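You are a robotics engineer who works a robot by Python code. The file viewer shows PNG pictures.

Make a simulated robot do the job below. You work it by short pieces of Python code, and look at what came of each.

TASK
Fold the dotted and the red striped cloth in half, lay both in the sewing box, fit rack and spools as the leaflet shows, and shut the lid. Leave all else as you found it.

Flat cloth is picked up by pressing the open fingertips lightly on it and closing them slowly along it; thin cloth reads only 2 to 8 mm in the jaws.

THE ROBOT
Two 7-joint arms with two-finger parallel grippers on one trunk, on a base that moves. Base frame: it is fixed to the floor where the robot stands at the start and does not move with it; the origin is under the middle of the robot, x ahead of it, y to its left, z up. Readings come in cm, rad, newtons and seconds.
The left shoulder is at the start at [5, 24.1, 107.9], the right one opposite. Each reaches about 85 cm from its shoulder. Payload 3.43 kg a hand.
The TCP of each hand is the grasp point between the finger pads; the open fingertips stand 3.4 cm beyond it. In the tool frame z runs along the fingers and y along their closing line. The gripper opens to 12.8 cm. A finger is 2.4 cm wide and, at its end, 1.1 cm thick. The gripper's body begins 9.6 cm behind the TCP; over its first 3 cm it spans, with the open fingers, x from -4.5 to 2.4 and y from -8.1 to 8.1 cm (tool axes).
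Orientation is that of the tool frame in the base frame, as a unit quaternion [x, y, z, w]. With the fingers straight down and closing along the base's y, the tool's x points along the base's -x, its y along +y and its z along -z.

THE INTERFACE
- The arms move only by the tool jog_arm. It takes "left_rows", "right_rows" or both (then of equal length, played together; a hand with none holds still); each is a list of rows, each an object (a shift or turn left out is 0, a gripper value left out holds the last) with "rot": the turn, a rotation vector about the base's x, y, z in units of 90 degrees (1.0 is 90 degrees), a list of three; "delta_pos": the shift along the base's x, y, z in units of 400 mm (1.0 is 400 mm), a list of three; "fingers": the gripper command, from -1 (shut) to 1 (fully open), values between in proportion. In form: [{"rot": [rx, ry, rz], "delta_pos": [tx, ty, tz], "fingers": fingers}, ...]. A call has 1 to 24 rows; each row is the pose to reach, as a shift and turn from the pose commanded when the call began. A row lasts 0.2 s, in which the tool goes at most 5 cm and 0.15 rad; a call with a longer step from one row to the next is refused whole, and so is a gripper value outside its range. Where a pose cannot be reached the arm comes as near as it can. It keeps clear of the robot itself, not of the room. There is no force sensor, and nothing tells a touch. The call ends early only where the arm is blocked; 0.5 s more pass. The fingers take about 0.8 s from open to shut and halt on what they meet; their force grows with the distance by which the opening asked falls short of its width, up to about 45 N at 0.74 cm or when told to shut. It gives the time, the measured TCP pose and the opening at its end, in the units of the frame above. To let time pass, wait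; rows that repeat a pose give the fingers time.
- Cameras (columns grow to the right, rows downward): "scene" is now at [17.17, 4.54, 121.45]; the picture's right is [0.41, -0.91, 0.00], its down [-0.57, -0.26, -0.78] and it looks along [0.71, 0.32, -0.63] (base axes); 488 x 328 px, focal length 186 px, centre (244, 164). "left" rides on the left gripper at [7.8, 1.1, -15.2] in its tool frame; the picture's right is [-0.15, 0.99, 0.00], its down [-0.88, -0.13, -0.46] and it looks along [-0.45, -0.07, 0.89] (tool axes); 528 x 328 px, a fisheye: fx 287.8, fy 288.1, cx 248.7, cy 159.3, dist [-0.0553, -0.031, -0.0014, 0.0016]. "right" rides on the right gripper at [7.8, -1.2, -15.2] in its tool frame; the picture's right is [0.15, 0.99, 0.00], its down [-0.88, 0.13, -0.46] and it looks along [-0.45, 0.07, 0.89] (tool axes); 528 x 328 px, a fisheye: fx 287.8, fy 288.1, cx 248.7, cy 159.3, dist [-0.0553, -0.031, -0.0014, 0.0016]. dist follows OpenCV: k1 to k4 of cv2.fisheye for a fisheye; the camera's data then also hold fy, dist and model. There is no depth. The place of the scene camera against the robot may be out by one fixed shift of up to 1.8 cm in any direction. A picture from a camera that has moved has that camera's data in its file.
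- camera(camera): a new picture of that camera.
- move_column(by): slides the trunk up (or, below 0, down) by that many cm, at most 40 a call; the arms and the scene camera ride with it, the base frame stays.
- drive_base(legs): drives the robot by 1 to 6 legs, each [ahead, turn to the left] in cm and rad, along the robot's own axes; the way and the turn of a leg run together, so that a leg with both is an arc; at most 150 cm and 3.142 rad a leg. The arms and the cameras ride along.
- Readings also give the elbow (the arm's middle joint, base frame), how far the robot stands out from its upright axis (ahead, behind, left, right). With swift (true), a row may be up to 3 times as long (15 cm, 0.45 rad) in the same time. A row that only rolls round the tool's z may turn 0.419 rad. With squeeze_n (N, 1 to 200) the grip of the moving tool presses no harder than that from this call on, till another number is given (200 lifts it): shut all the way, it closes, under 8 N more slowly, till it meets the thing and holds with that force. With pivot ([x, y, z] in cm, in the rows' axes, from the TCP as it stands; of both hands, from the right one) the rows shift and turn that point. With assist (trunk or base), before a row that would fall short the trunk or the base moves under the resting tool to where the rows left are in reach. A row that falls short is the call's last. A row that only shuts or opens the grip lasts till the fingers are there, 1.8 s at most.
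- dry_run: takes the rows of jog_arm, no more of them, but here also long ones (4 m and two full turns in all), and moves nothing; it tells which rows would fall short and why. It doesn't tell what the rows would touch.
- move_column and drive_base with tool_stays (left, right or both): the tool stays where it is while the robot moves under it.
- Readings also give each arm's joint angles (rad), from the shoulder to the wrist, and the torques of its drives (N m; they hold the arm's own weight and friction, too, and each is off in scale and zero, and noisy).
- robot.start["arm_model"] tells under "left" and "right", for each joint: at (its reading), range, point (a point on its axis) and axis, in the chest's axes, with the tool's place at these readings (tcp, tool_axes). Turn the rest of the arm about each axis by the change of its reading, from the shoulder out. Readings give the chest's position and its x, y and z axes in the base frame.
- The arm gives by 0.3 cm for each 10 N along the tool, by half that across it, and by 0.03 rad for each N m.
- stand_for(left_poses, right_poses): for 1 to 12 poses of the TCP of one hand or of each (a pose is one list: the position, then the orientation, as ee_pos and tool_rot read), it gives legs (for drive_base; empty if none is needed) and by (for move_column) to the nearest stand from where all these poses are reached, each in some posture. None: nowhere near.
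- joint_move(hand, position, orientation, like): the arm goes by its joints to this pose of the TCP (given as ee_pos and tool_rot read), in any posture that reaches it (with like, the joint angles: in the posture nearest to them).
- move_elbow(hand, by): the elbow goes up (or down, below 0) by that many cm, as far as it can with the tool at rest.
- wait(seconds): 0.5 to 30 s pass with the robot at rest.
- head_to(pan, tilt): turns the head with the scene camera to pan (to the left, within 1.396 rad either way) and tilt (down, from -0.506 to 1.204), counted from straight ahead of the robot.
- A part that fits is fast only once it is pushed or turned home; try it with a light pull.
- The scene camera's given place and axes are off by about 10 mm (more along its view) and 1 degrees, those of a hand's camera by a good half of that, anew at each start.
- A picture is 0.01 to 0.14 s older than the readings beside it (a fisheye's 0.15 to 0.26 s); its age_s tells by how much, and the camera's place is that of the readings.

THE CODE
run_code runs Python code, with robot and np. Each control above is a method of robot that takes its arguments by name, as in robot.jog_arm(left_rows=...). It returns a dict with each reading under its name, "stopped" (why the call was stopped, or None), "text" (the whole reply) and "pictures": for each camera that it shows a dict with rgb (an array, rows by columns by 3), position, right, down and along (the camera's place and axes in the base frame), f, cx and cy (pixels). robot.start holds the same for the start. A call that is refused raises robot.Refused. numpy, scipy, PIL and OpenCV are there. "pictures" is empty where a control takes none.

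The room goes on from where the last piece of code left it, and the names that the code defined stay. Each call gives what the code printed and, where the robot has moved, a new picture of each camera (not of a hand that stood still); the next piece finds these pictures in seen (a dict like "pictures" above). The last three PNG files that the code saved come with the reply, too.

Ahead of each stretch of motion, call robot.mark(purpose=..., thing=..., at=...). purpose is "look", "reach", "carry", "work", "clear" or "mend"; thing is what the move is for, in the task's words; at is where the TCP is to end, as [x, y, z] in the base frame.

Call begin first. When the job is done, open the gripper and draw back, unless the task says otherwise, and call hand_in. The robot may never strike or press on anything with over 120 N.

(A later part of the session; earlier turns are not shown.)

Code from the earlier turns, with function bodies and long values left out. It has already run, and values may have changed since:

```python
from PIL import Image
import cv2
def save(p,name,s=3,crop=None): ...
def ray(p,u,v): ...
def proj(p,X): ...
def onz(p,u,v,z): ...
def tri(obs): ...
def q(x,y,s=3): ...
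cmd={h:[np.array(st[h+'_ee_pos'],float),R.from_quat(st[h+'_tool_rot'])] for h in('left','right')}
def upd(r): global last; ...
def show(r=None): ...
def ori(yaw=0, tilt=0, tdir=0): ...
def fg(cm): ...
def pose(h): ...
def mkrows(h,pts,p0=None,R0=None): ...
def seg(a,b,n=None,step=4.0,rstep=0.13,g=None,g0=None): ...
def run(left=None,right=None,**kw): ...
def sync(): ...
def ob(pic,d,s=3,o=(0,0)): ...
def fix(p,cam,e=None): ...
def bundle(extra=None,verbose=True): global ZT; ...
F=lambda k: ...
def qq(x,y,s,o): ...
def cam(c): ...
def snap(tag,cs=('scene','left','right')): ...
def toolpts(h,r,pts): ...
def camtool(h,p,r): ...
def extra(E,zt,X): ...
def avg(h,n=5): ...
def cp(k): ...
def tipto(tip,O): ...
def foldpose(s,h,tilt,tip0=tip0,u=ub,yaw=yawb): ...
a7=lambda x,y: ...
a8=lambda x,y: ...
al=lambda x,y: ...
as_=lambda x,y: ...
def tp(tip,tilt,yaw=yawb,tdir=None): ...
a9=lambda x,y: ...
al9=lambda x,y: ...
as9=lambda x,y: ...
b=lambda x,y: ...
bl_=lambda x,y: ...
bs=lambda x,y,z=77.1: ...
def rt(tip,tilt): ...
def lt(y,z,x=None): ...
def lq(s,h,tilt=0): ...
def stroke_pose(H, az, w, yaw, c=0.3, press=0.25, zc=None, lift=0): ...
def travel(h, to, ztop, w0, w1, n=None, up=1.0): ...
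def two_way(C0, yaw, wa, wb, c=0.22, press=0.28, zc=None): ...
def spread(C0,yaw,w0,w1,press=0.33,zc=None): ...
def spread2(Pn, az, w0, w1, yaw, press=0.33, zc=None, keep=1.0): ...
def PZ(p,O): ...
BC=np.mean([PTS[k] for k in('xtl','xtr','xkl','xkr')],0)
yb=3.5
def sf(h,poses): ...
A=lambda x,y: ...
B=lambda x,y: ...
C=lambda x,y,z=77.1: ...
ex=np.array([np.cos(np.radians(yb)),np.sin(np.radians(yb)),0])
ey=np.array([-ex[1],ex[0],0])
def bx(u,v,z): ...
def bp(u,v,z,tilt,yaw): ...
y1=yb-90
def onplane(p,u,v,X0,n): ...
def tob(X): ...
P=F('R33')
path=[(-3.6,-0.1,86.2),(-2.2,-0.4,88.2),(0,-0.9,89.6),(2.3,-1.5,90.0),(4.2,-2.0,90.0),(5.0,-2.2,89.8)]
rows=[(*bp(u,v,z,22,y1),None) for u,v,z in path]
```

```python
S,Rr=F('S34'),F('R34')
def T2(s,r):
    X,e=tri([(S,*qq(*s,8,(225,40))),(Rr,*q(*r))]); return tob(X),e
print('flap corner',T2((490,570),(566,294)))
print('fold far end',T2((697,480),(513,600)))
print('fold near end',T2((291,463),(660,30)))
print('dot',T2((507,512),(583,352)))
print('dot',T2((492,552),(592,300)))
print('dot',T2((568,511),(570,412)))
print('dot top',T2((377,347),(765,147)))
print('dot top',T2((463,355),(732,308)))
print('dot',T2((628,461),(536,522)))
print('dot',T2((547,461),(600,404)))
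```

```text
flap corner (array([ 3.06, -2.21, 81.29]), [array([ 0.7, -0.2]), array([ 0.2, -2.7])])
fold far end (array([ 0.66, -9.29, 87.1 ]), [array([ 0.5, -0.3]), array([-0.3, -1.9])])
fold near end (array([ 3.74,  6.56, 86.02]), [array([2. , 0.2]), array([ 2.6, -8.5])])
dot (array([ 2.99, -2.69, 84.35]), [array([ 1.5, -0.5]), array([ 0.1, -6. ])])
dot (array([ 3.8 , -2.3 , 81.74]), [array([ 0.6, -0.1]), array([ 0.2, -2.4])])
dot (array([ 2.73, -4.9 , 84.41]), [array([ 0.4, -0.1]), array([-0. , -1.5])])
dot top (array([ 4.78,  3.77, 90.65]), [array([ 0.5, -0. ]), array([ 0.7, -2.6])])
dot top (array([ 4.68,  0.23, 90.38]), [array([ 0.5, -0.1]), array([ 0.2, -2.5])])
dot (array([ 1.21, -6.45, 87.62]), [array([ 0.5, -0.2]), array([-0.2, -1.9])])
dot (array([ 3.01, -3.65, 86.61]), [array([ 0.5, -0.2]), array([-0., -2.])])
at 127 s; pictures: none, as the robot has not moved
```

```python
path=[(5.2,-2.4,88.2,22),(5.4,-2.5,86.6,22),(5.2,-2.4,85.6,21),(4.2,-1.9,85.3,19),(3.0,-1.3,85.2,16),(1.8,-0.7,85.0,13),(0.6,-0.1,84.6,10),(-0.5,0.5,84.1,7),(-1.5,1.0,83.4,4),(-2.4,1.4,82.6,2),(-3.0,1.7,81.9,0)]
rows=[(*bp(u,v,z,t,y1),None) for u,v,z,t in path]
d=robot.dry_run(right_rows=mkrows('right',rows))['text'];print(d[:400])
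if 'every row' in d:
    robot.mark(purpose='mend',thing='dotted cloth',at=rows[-1][0].tolist())
    run(right=rows)
    snap('35'); show()
    save(F('R35'),'r.png',3); save(F('S35'),'s.png',8,(225,40,345,150))
```

```text
every row is in reach
t 129.5 stopped None base [18.09, -0.43, 0.572] chest [17.99, 0.05, 107.27]
left [60.82, 29.55, 87.62] z [ 0. -0. -1.] y [-0.99 -0.16  0.  ] open 12.8 q [1.847, 0.122, -1.883, 1.208, -1.208, 1.419, -0.963] elb [33.25, 41.06, 115.0] tq [14.23, 1.92, 5.6, -1.24, 0.0, -0.18, 0.07]
right [86.29, -2.81, 85.26] z [-0. -0. -1.] y [ 1.    0.06 -0.  ] open 0.16 q [1.618, 0.855, -1.599, 1.147, -1.545, 1.595, -0.766] elb [65.63, -24.47, 108.44] tq [14.77, -0.31, 5.88, 0.33, 0.04, -0.06, 0.09]
at 131 s; pictures: scene, right, r.png, s.png
```

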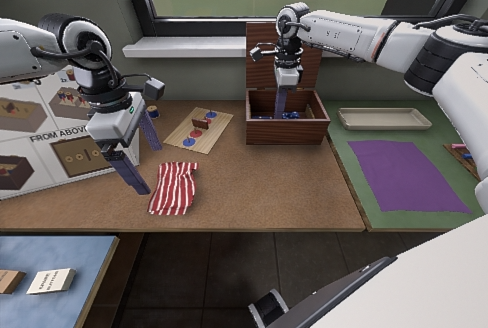

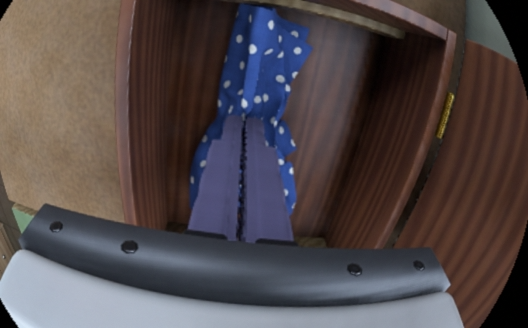

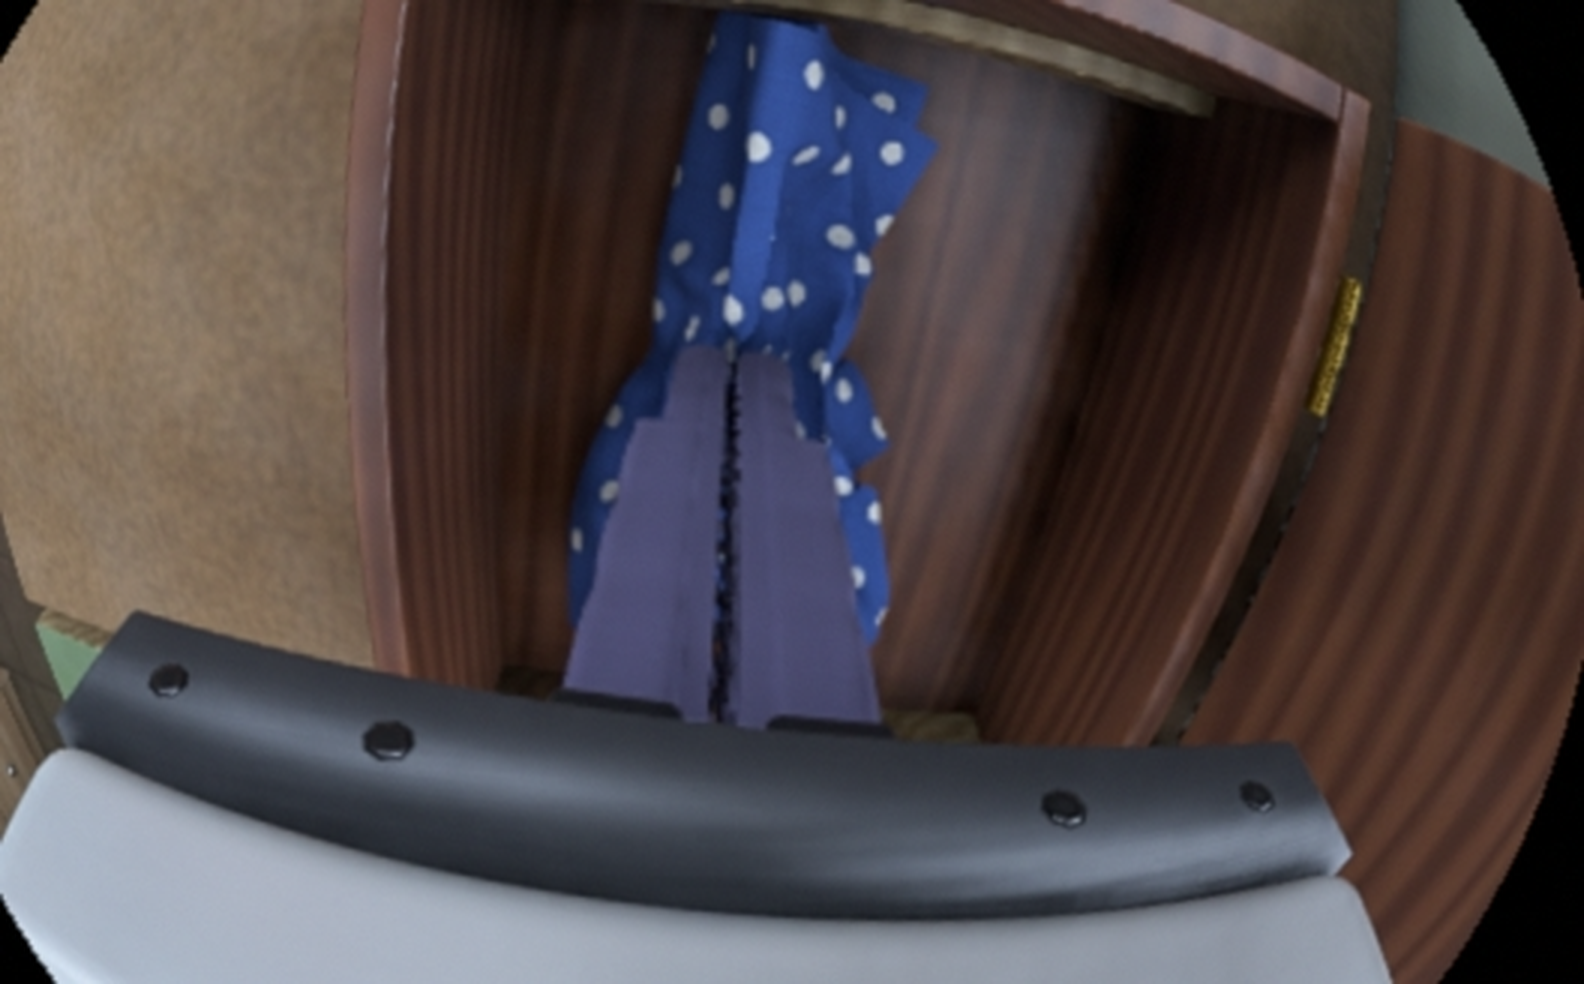

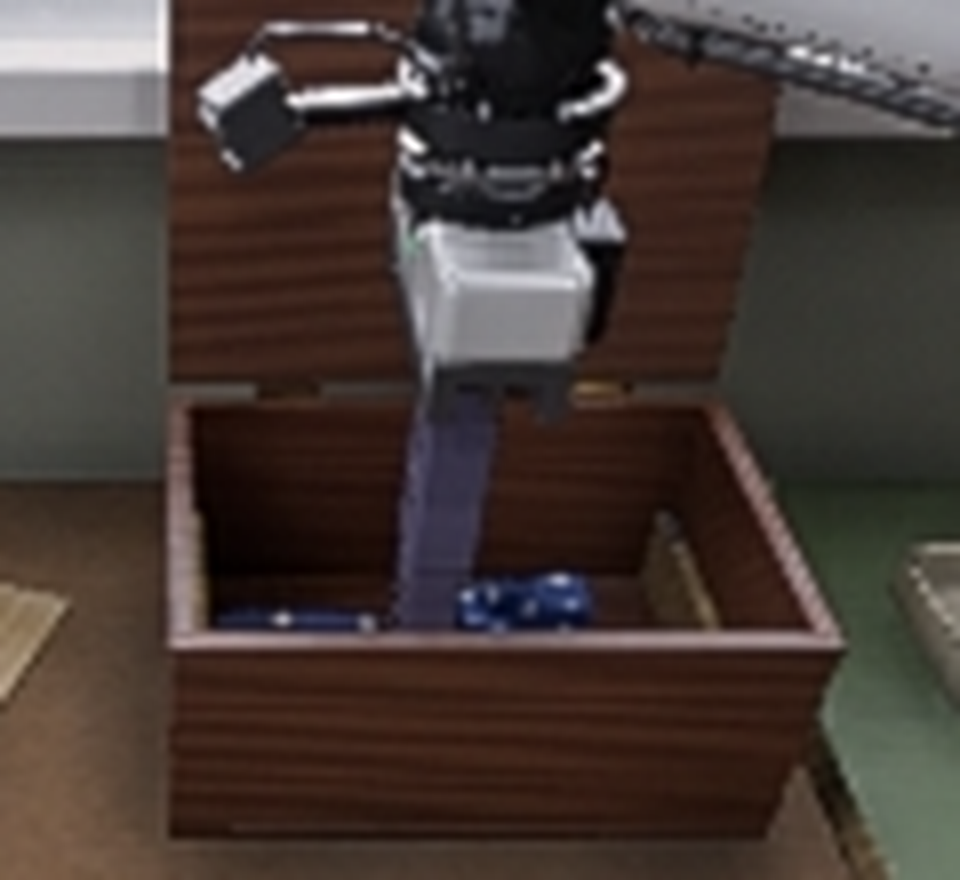

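```python
P=F('R35')
save(P,'r.png',7,(170,0,330,230))
for n,(x,y) in dict(flap=(887,445),flap2=(858,362),flap3=(850,470),botnear=(925,87),topnear=(938,147),topfar=(878,490),topfar2=(888,600),foldnear=(718,15),foldfar=(568,600)).items():
    print(n,[tob(onz(P,*q(x,y),z)) for z in (77.6,79,81)])
```

```text
flap [array([ 2.21, -1.05, 77.6 ]), array([ 1.86, -0.42, 79.  ]), array([ 1.36,  0.49, 81.  ])]
flap2 [array([ 0.85,  1.36, 77.6 ]), array([ 0.59,  1.84, 79.  ]), array([ 0.21,  2.53, 81.  ])]
flap3 [array([ 1.29, -2.02, 77.6 ]), array([ 0.99, -1.32, 79.  ]), array([ 0.57, -0.34, 81.  ])]
botnear [array([ 1.24,  9.31, 77.6 ]), array([ 0.95,  9.3 , 79.  ]), array([ 0.54,  9.28, 81.  ])]
topnear [array([ 1.87,  7.75, 77.6 ]), array([ 1.54,  7.84, 79.  ]), array([ 1.07,  7.96, 81.  ])]
topfar [array([ 2.26, -2.56, 77.6 ]), array([ 1.91, -1.83, 79.  ]), array([ 1.41, -0.8 , 81.  ])]
topfar2 [array([ 3.5 , -6.51, 77.6 ]), array([ 3.07, -5.54, 79.  ]), array([ 2.46, -4.15, 81.  ])]
foldnear [array([-4.32, 10.33, 77.6 ]), array([-4.27, 10.26, 79.  ]), array([-4.19, 10.15, 81.  ])]
foldfar [array([-6.86, -8.03, 77.6 ]), array([-6.65, -6.97, 79.  ]), array([-6.34, -5.45, 81.  ])]
at 131 s; pictures: r.png
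```

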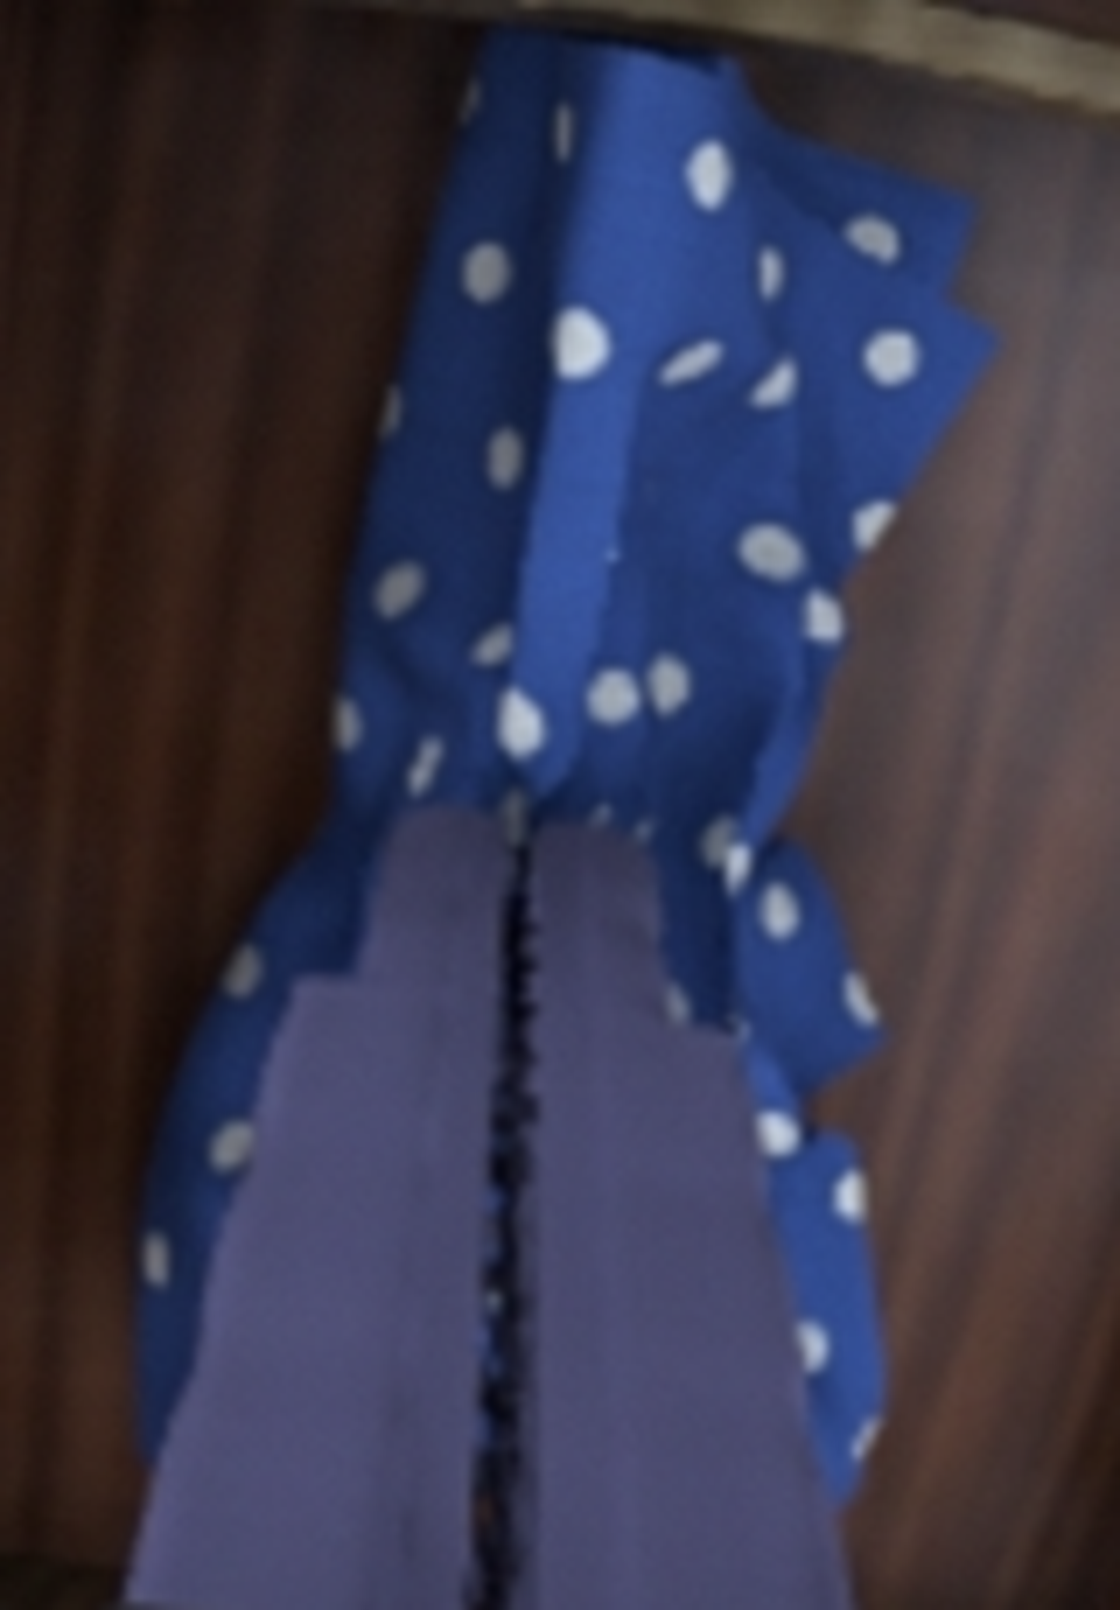

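```python
path=[(-2.9,1.7,81.4,-5),(-2.4,1.6,80.7,-10),(-1.9,1.5,79.9,-10),(-1.7,1.5,79.1,-6),(-1.7,1.5,78.5,-2),(-1.7,1.5,78.0,0)]
rows=[(*bp(u,v,z,t,y1),None) for u,v,z,t in path]
d=robot.dry_run(right_rows=mkrows('right',rows))['text'];print(d[:400])
if 'every row' in d:
    robot.mark(purpose='carry',thing='dotted cloth',at=rows[-1][0].tolist())
    run(right=rows)
    snap('36'); show(); print(cmd['right'][0])
    save(F('R36'),'r.png',3)
```

```text
every row is in reach
t 136.1 stopped None base [18.09, -0.43, 0.572] chest [17.94, 0.04, 107.28]
left [60.79, 29.55, 87.66] z [-0. -0. -1.] y [-0.99 -0.16  0.  ] open 12.8 q [1.847, 0.122, -1.883, 1.206, -1.206, 1.419, -0.963] elb [33.25, 41.06, 115.0] tq [14.12, 1.78, 4.8, -1.1, -0.07, -0.16, 0.14]
right [87.67, -2.94, 81.56] z [ 0.  0. -1.] y [1.   0.06 0.  ] open 0.16 q [1.55, 0.829, -1.609, 1.075, -1.56, 1.511, -0.813] elb [65.67, -23.48, 106.67] tq [12.65, 0.65, 4.88, 0.65, 0.28, 0.0, 0.04]
[87.52 -2.97 81.4 ]
at 136 s; pictures: scene, right, r.png
```

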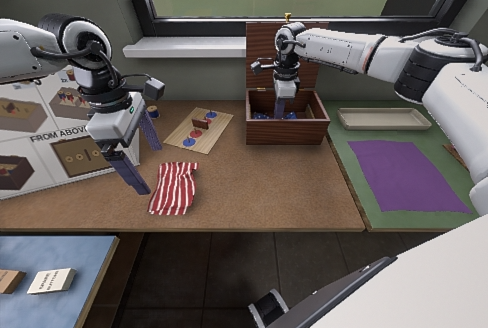

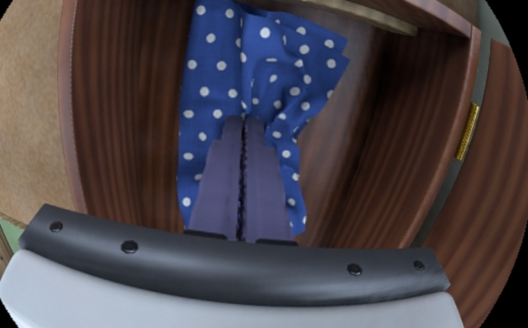

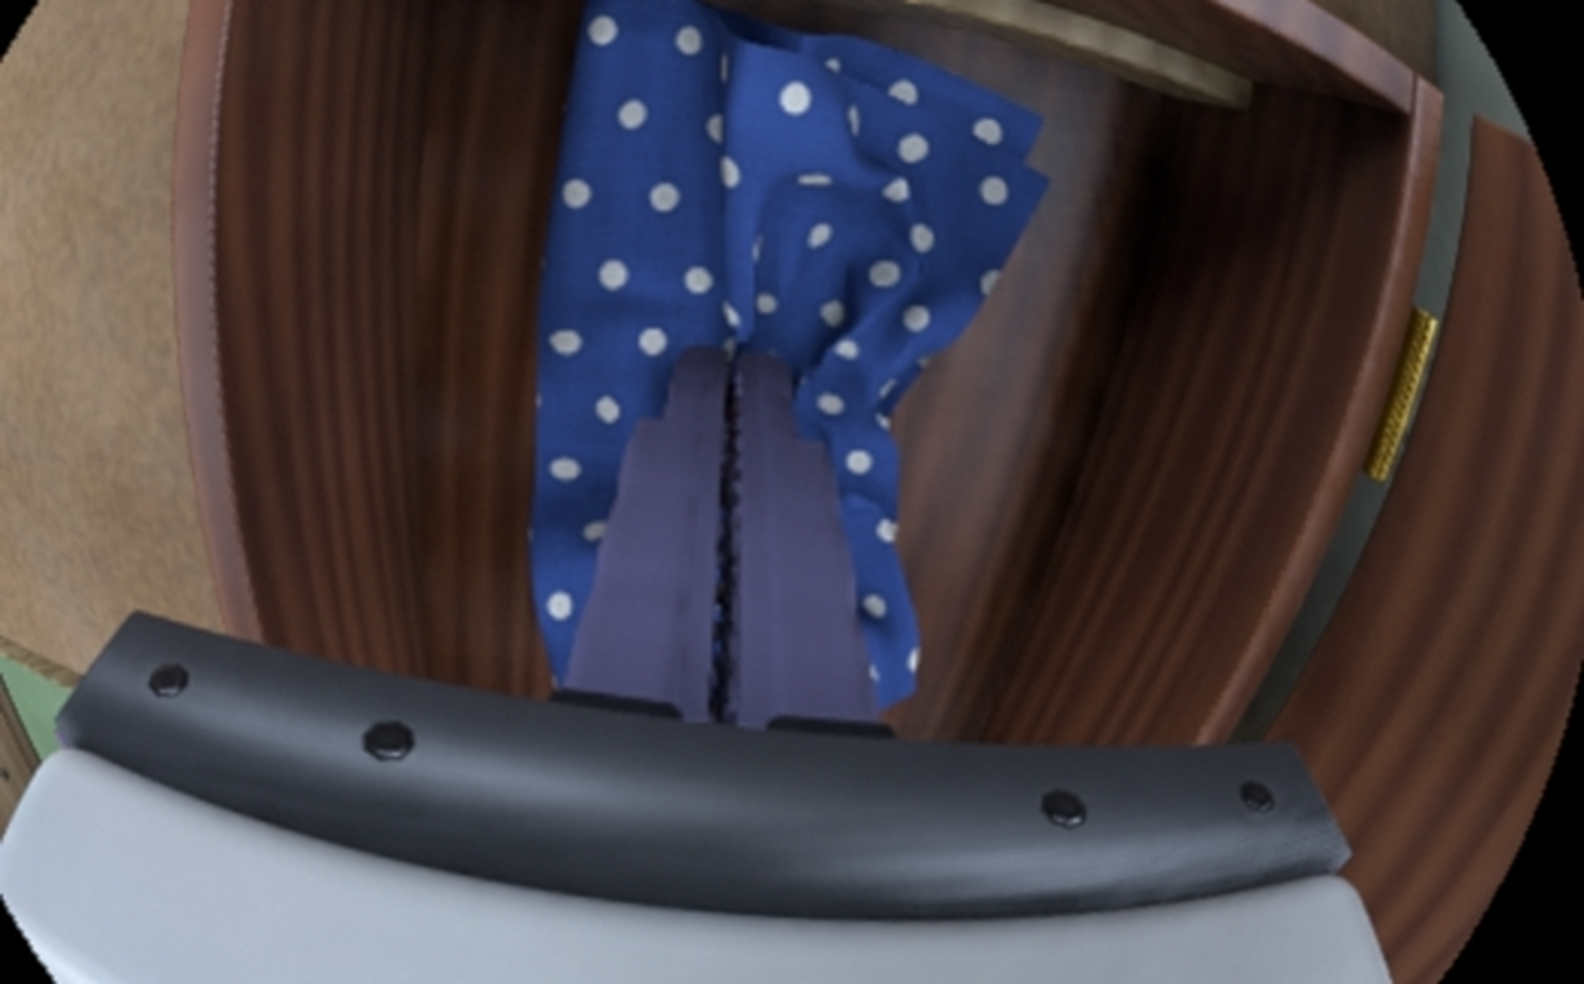

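```python
O=ori(y1)
rows=[]
for w in (0.6,1.2,1.8,2.4,2.9,2.9):
    rows.append((tipto(bx(-1.7+w/2*0.8,1.5,77.8),O),O,w))
p=rows[-1][0]
rows+=[(p+[0,0,1.0],O,2.9),(p+[0,0,3.0]-ey*1.0,O,4.5),(p+[0,0,6.0]-ey*2.5,O,7),(p+[0,0,8.5]-ey*3.5-ex*0.5,O,9)]
robot.mark(purpose='clear',thing='dotted cloth',at=rows[-1][0].tolist())
run(right=rows)
snap('37'); show(); print(cmd['right'][0])
save(F('R37'),'r.png',3)
```

```text
t 138.7 stopped None base [18.09, -0.43, 0.572] chest [18.0, 0.06, 107.27]
left [60.9, 29.67, 87.8] z [-0. -0. -1.] y [-0.99 -0.16  0.  ] open 12.8 q [1.847, 0.122, -1.883, 1.206, -1.208, 1.419, -0.963] elb [33.25, 41.06, 115.0] tq [14.55, 2.01, 5.51, -1.08, -0.03, -0.19, 0.15]
right [88.63, -6.32, 89.68] z [-0. -0. -1.] y [ 1.    0.06 -0.  ] open 9.04 q [1.691, 0.874, -1.573, 1.04, -1.548, 1.689, -0.892] elb [65.32, -24.92, 109.64] tq [15.39, -1.01, 5.65, 0.5, 0.07, 0.09, 0.07]
[88.39 -6.42 89.7 ]
at 139 s; pictures: scene, right, r.png
```

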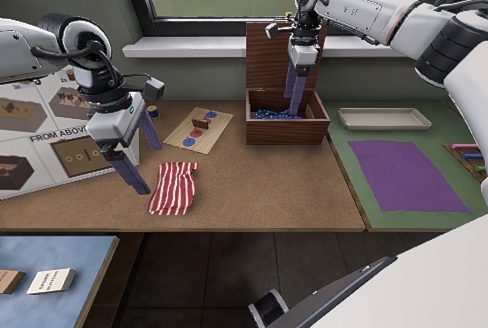

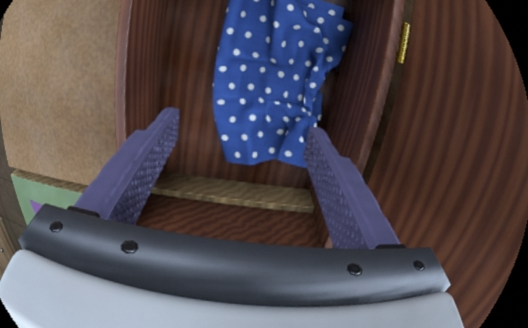

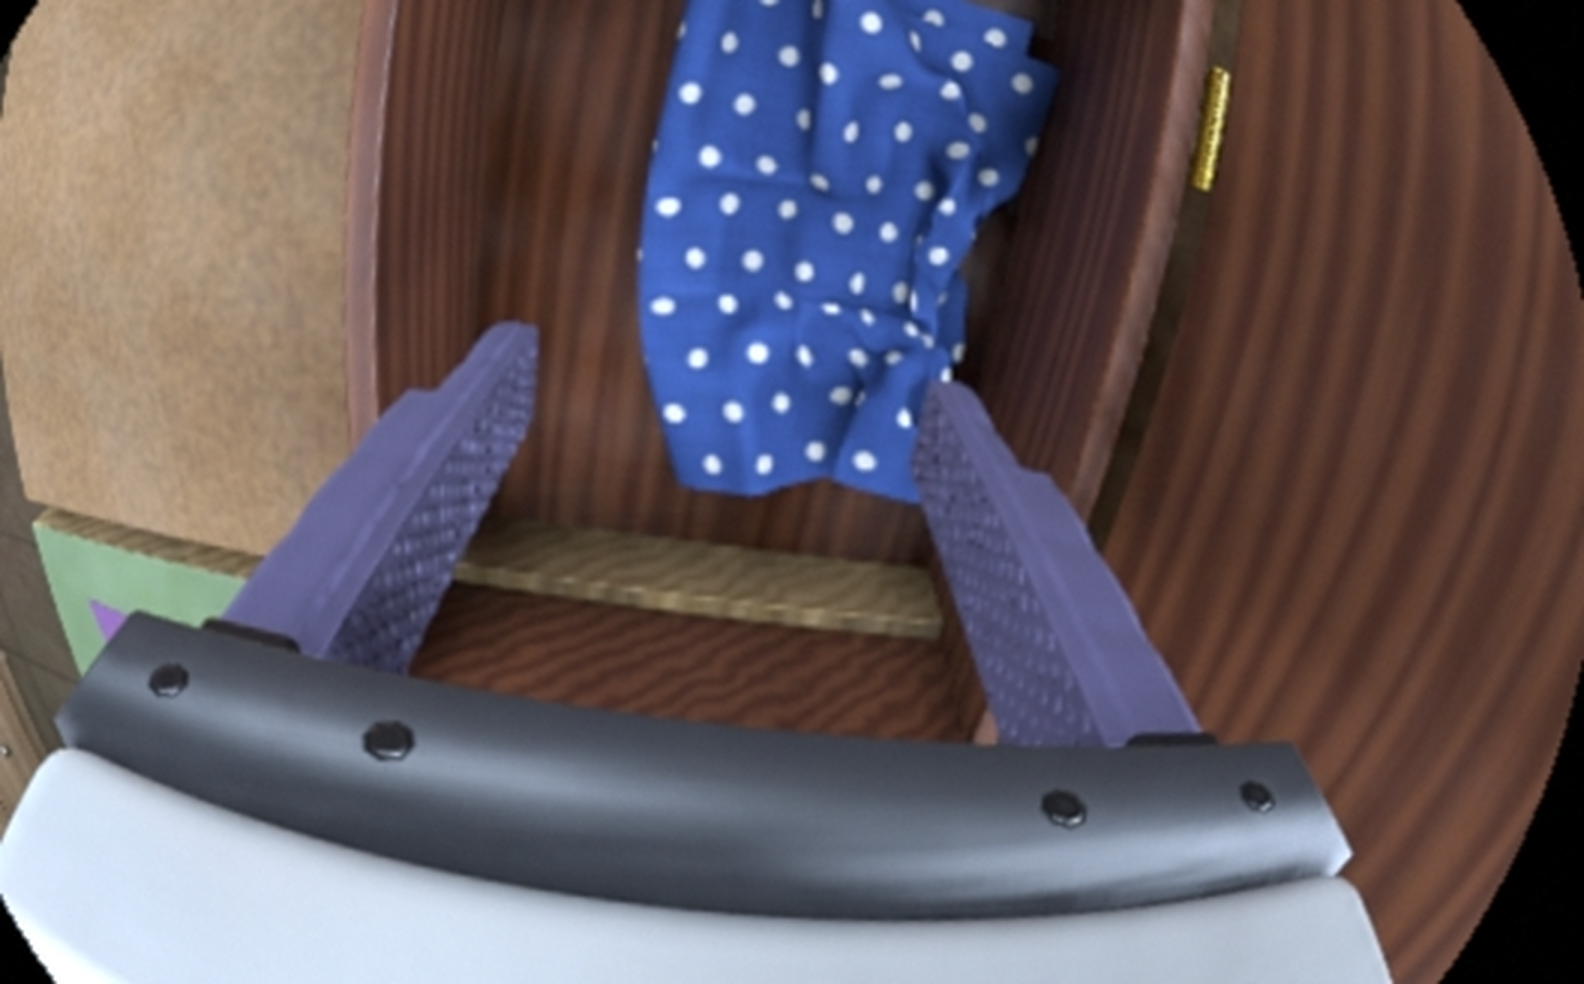

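```python
def rect(P,z,cen=None,ur=(-10,10),vr=(-13,13),s=45,name='t.png',grid=True):
    # top view in box coords: u up, v to the left
    us=np.arange(ur[1],ur[0],-1/s);vs=np.arange(vr[1],vr[0],-1/s)
    V,U=np.meshgrid(vs,us)
    X=np.array([BC[0],BC[1],0])+U[...,None]*ex+V[...,None]*ey+np.array([0,0,z])
    m=proj(P,X.reshape(-1,3)).reshape(*U.shape,2).astype(np.float32)
    im=cv2.remap(np.asarray(P['rgb']),m[...,0],m[...,1],cv2.INTER_CUBIC)
    im=np.clip(im.astype(float)*1.35,0,255).astype(np.uint8)
    if grid:
        for u in range(int(np.ceil(ur[0]/2))*2,int(ur[1])+1,2):
            y=int((ur[1]-u)*s);cv2.putText(im,str(u),(2,y),0,.5,(255,255,0),1)
            for v in range(int(np.ceil(vr[0]/2))*2,int(vr[1])+1,2):
                x=int((vr[1]-v)*s);cv2.circle(im,(x,y),2,(255,255,0),-1)
        for v in range(int(np.ceil(vr[0]/2))*2,int(vr[1])+1,2): cv2.putText(im,str(v),(int((vr[1]-v)*s),14),0,.5,(255,255,0),1)
    Image.fromarray(im).save(name)
rect(F('R37'),77.9,name='t1.png'); rect(F('R36'),77.9,name='t2.png')
save(F('R37'),'r.png',7,(200,0,370,180))
```

```text
at 139 s; pictures: t1.png, t2.png, r.png
```

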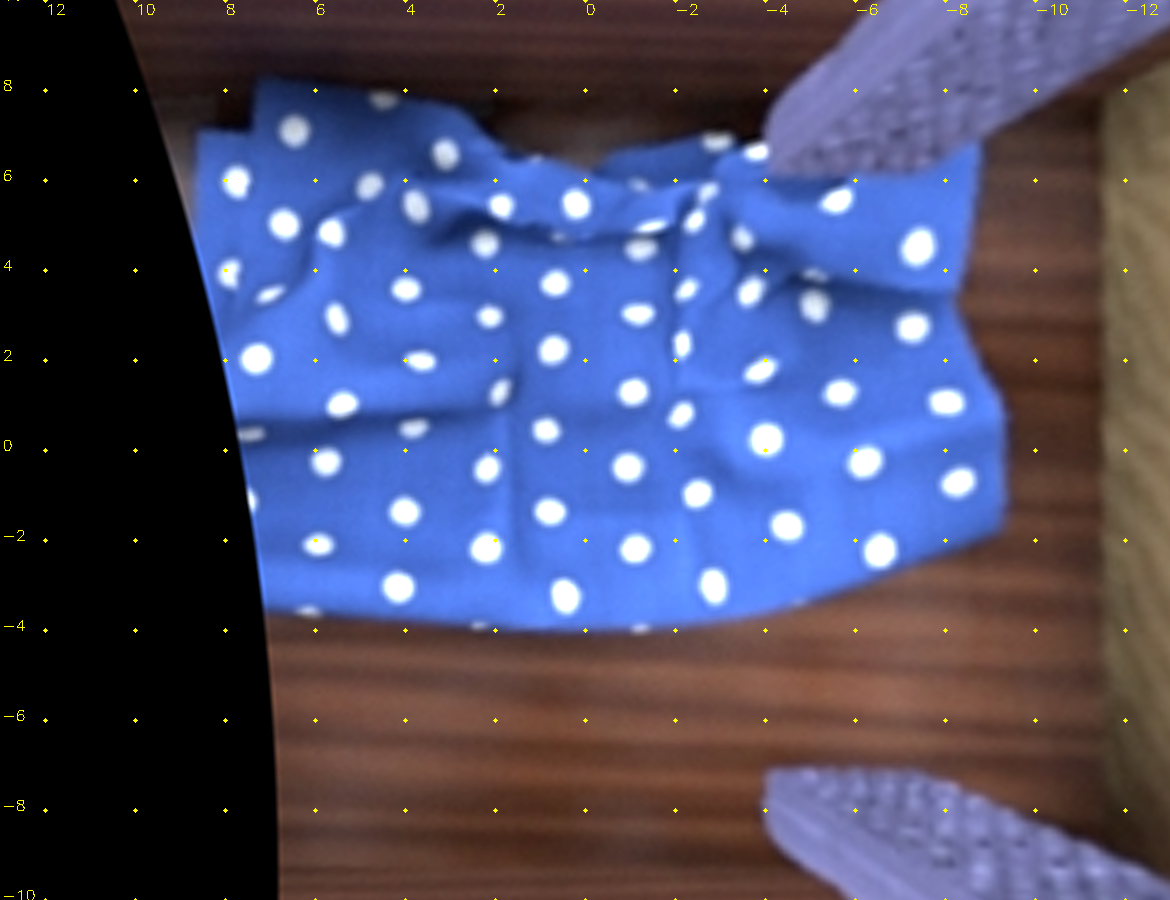

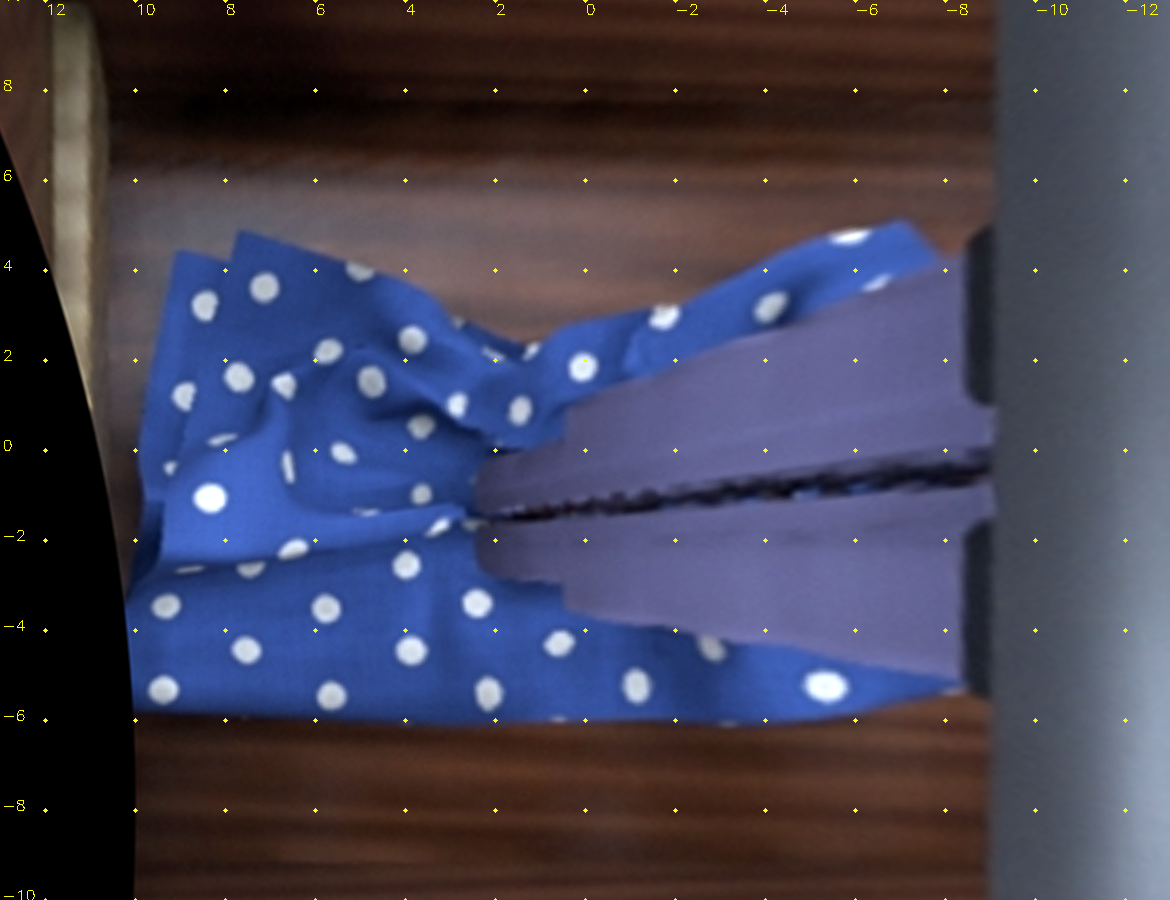

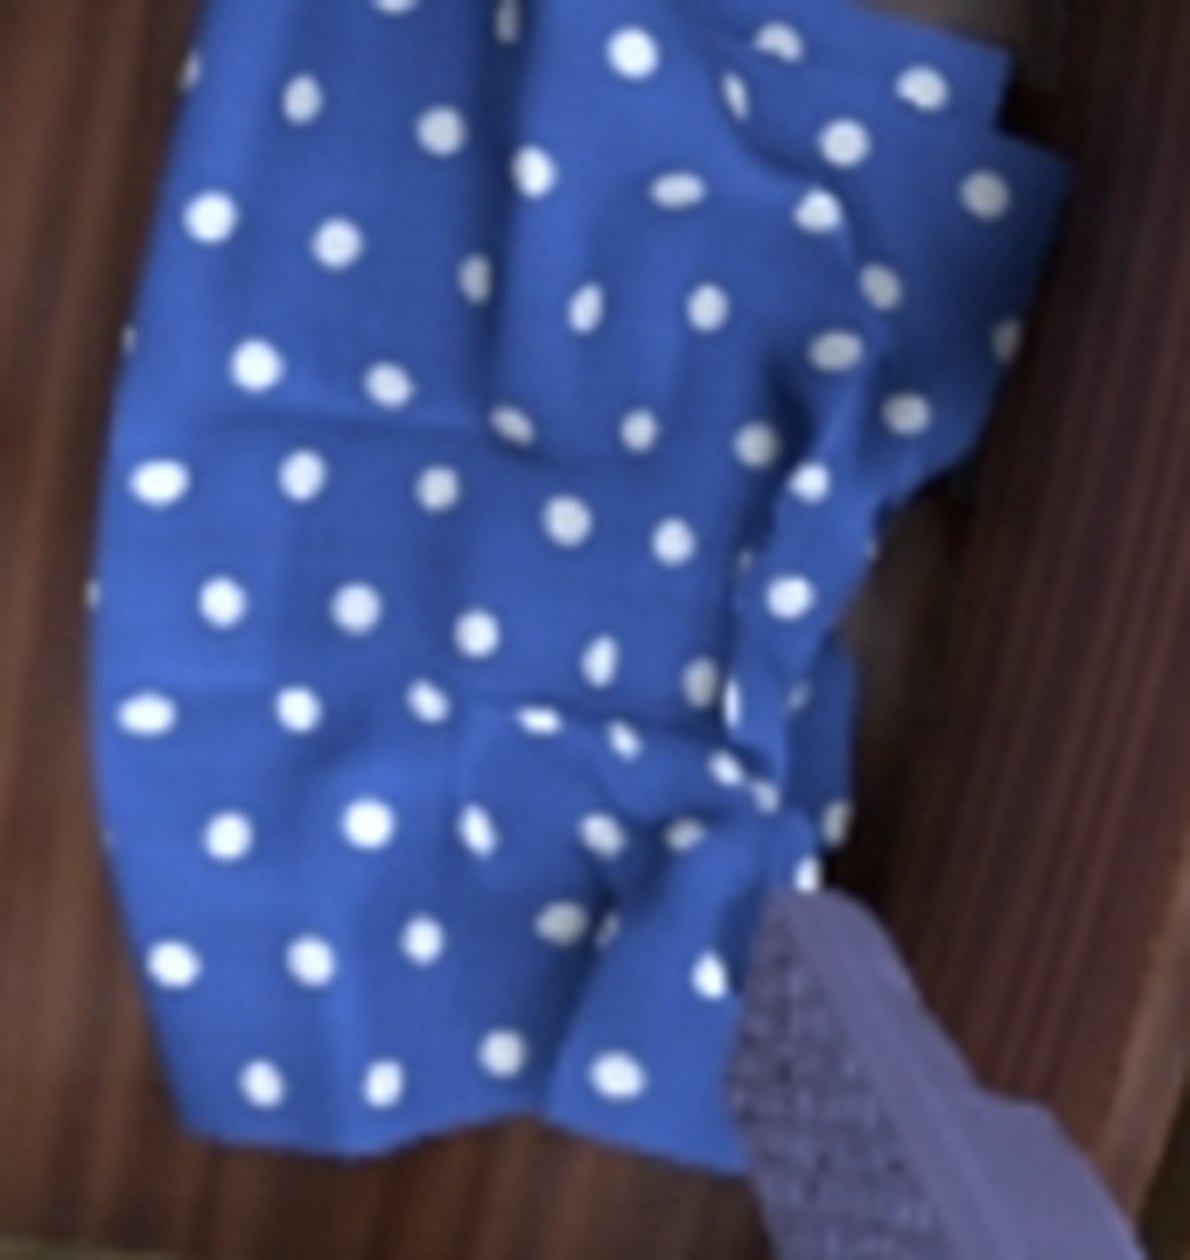

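```python
save(F('S37'),'s.png',14,(240,85,335,130))
rect(F('S37'),78.2,name='t1.png')
```

```text
at 139 s; pictures: s.png, t1.png
```

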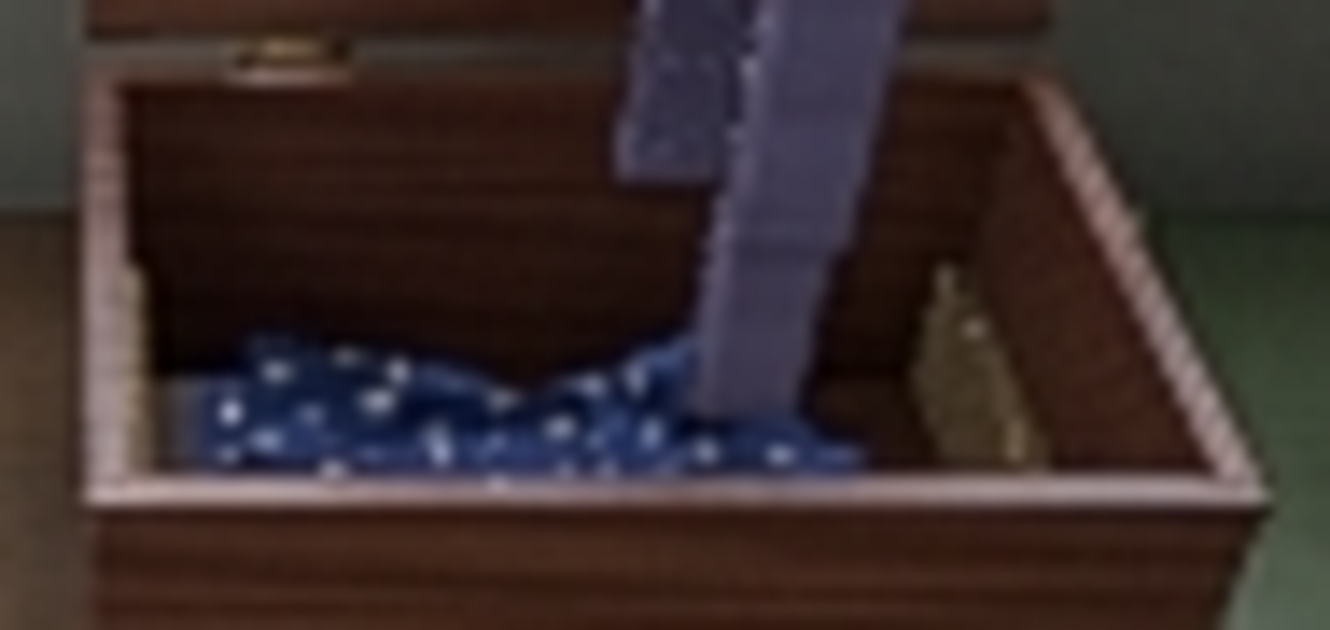

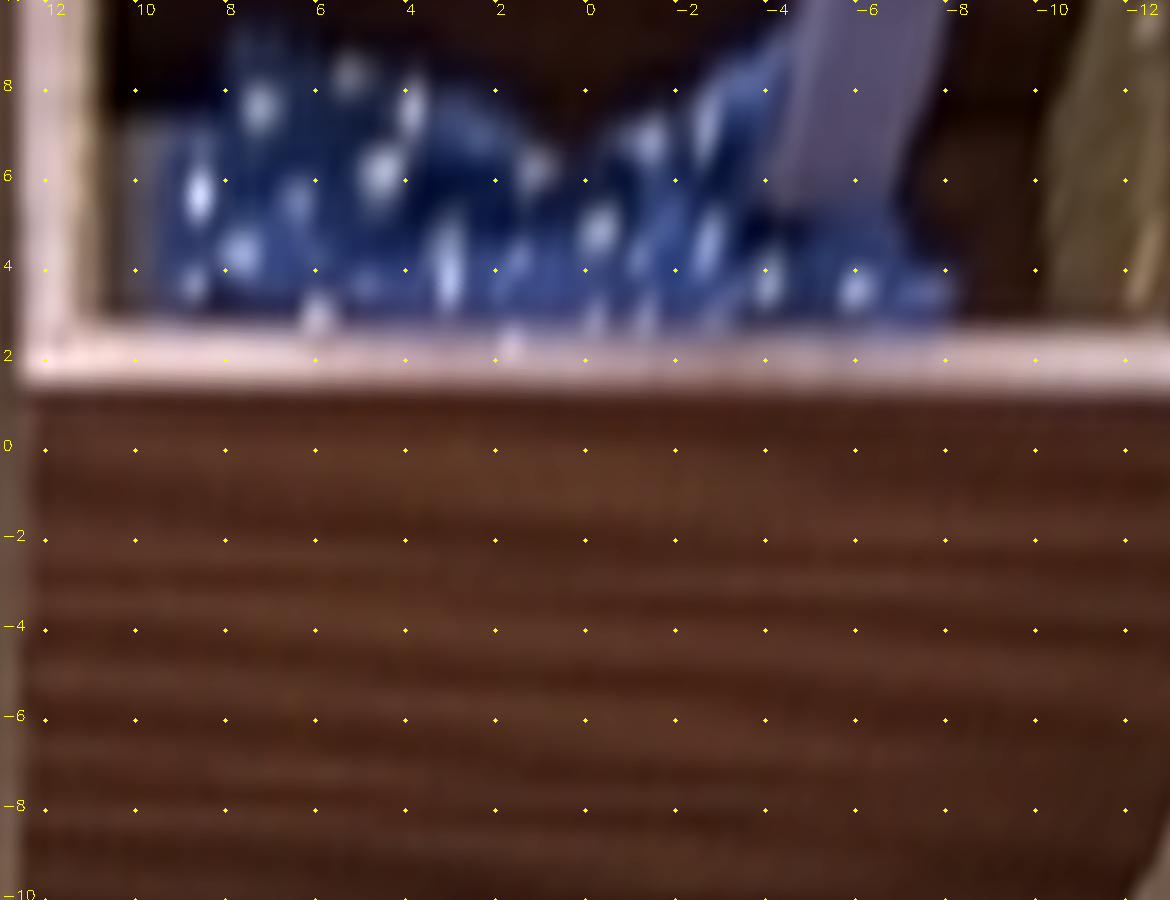

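```python
tgt=bp(5.0,0.2,84.0,10,yb)
p0,R0=cmd['right']
mid=seg((p0,R0),(tgt[0]+[0,0,2.0]-ex*2,tgt[1]),n=11,g=7.0,g0=9.0)
rows=mid+[(tgt[0],tgt[1],7.0)]
d=robot.dry_run(right_rows=mkrows('right',rows))['text'];print(d[:600])
if 'every row' in d:
    robot.mark(purpose='mend',thing='dotted cloth',at=rows[-1][0].tolist())
    run(right=rows)
    snap('38'); show(); print(cmd['right'][0])
    save(F('R38'),'r.png',3); rect(F('R38'),77.9,name='t1.png')
```

```text
every row is in reach
t 141.5 stopped None base [18.09, -0.43, 0.572] chest [17.89, -0.14, 107.56]
left [60.87, 29.66, 87.83] z [ 0. -0. -1.] y [-0.99 -0.16  0.  ] open 12.8 q [1.845, 0.122, -1.885, 1.208, -1.21, 1.415, -0.963] elb [33.07, 40.83, 114.99] tq [13.97, 1.56, 5.35, -1.17, 0.12, -0.12, 0.09]
right [93.85, -3.71, 87.17] z [ 0.17  0.02 -0.98] y [-0.06  1.    0.  ] open 6.98 q [1.641, 0.787, -1.6, 0.929, -1.648, 1.475, -2.489] elb [65.85, -22.17, 108.79] tq [16.04, 0.55, 5.18, 1.12, -0.14, -0.24, 0.15]
[93.7  -3.89 87.35]
at 141 s; pictures: scene, right, r.png, t1.png
```

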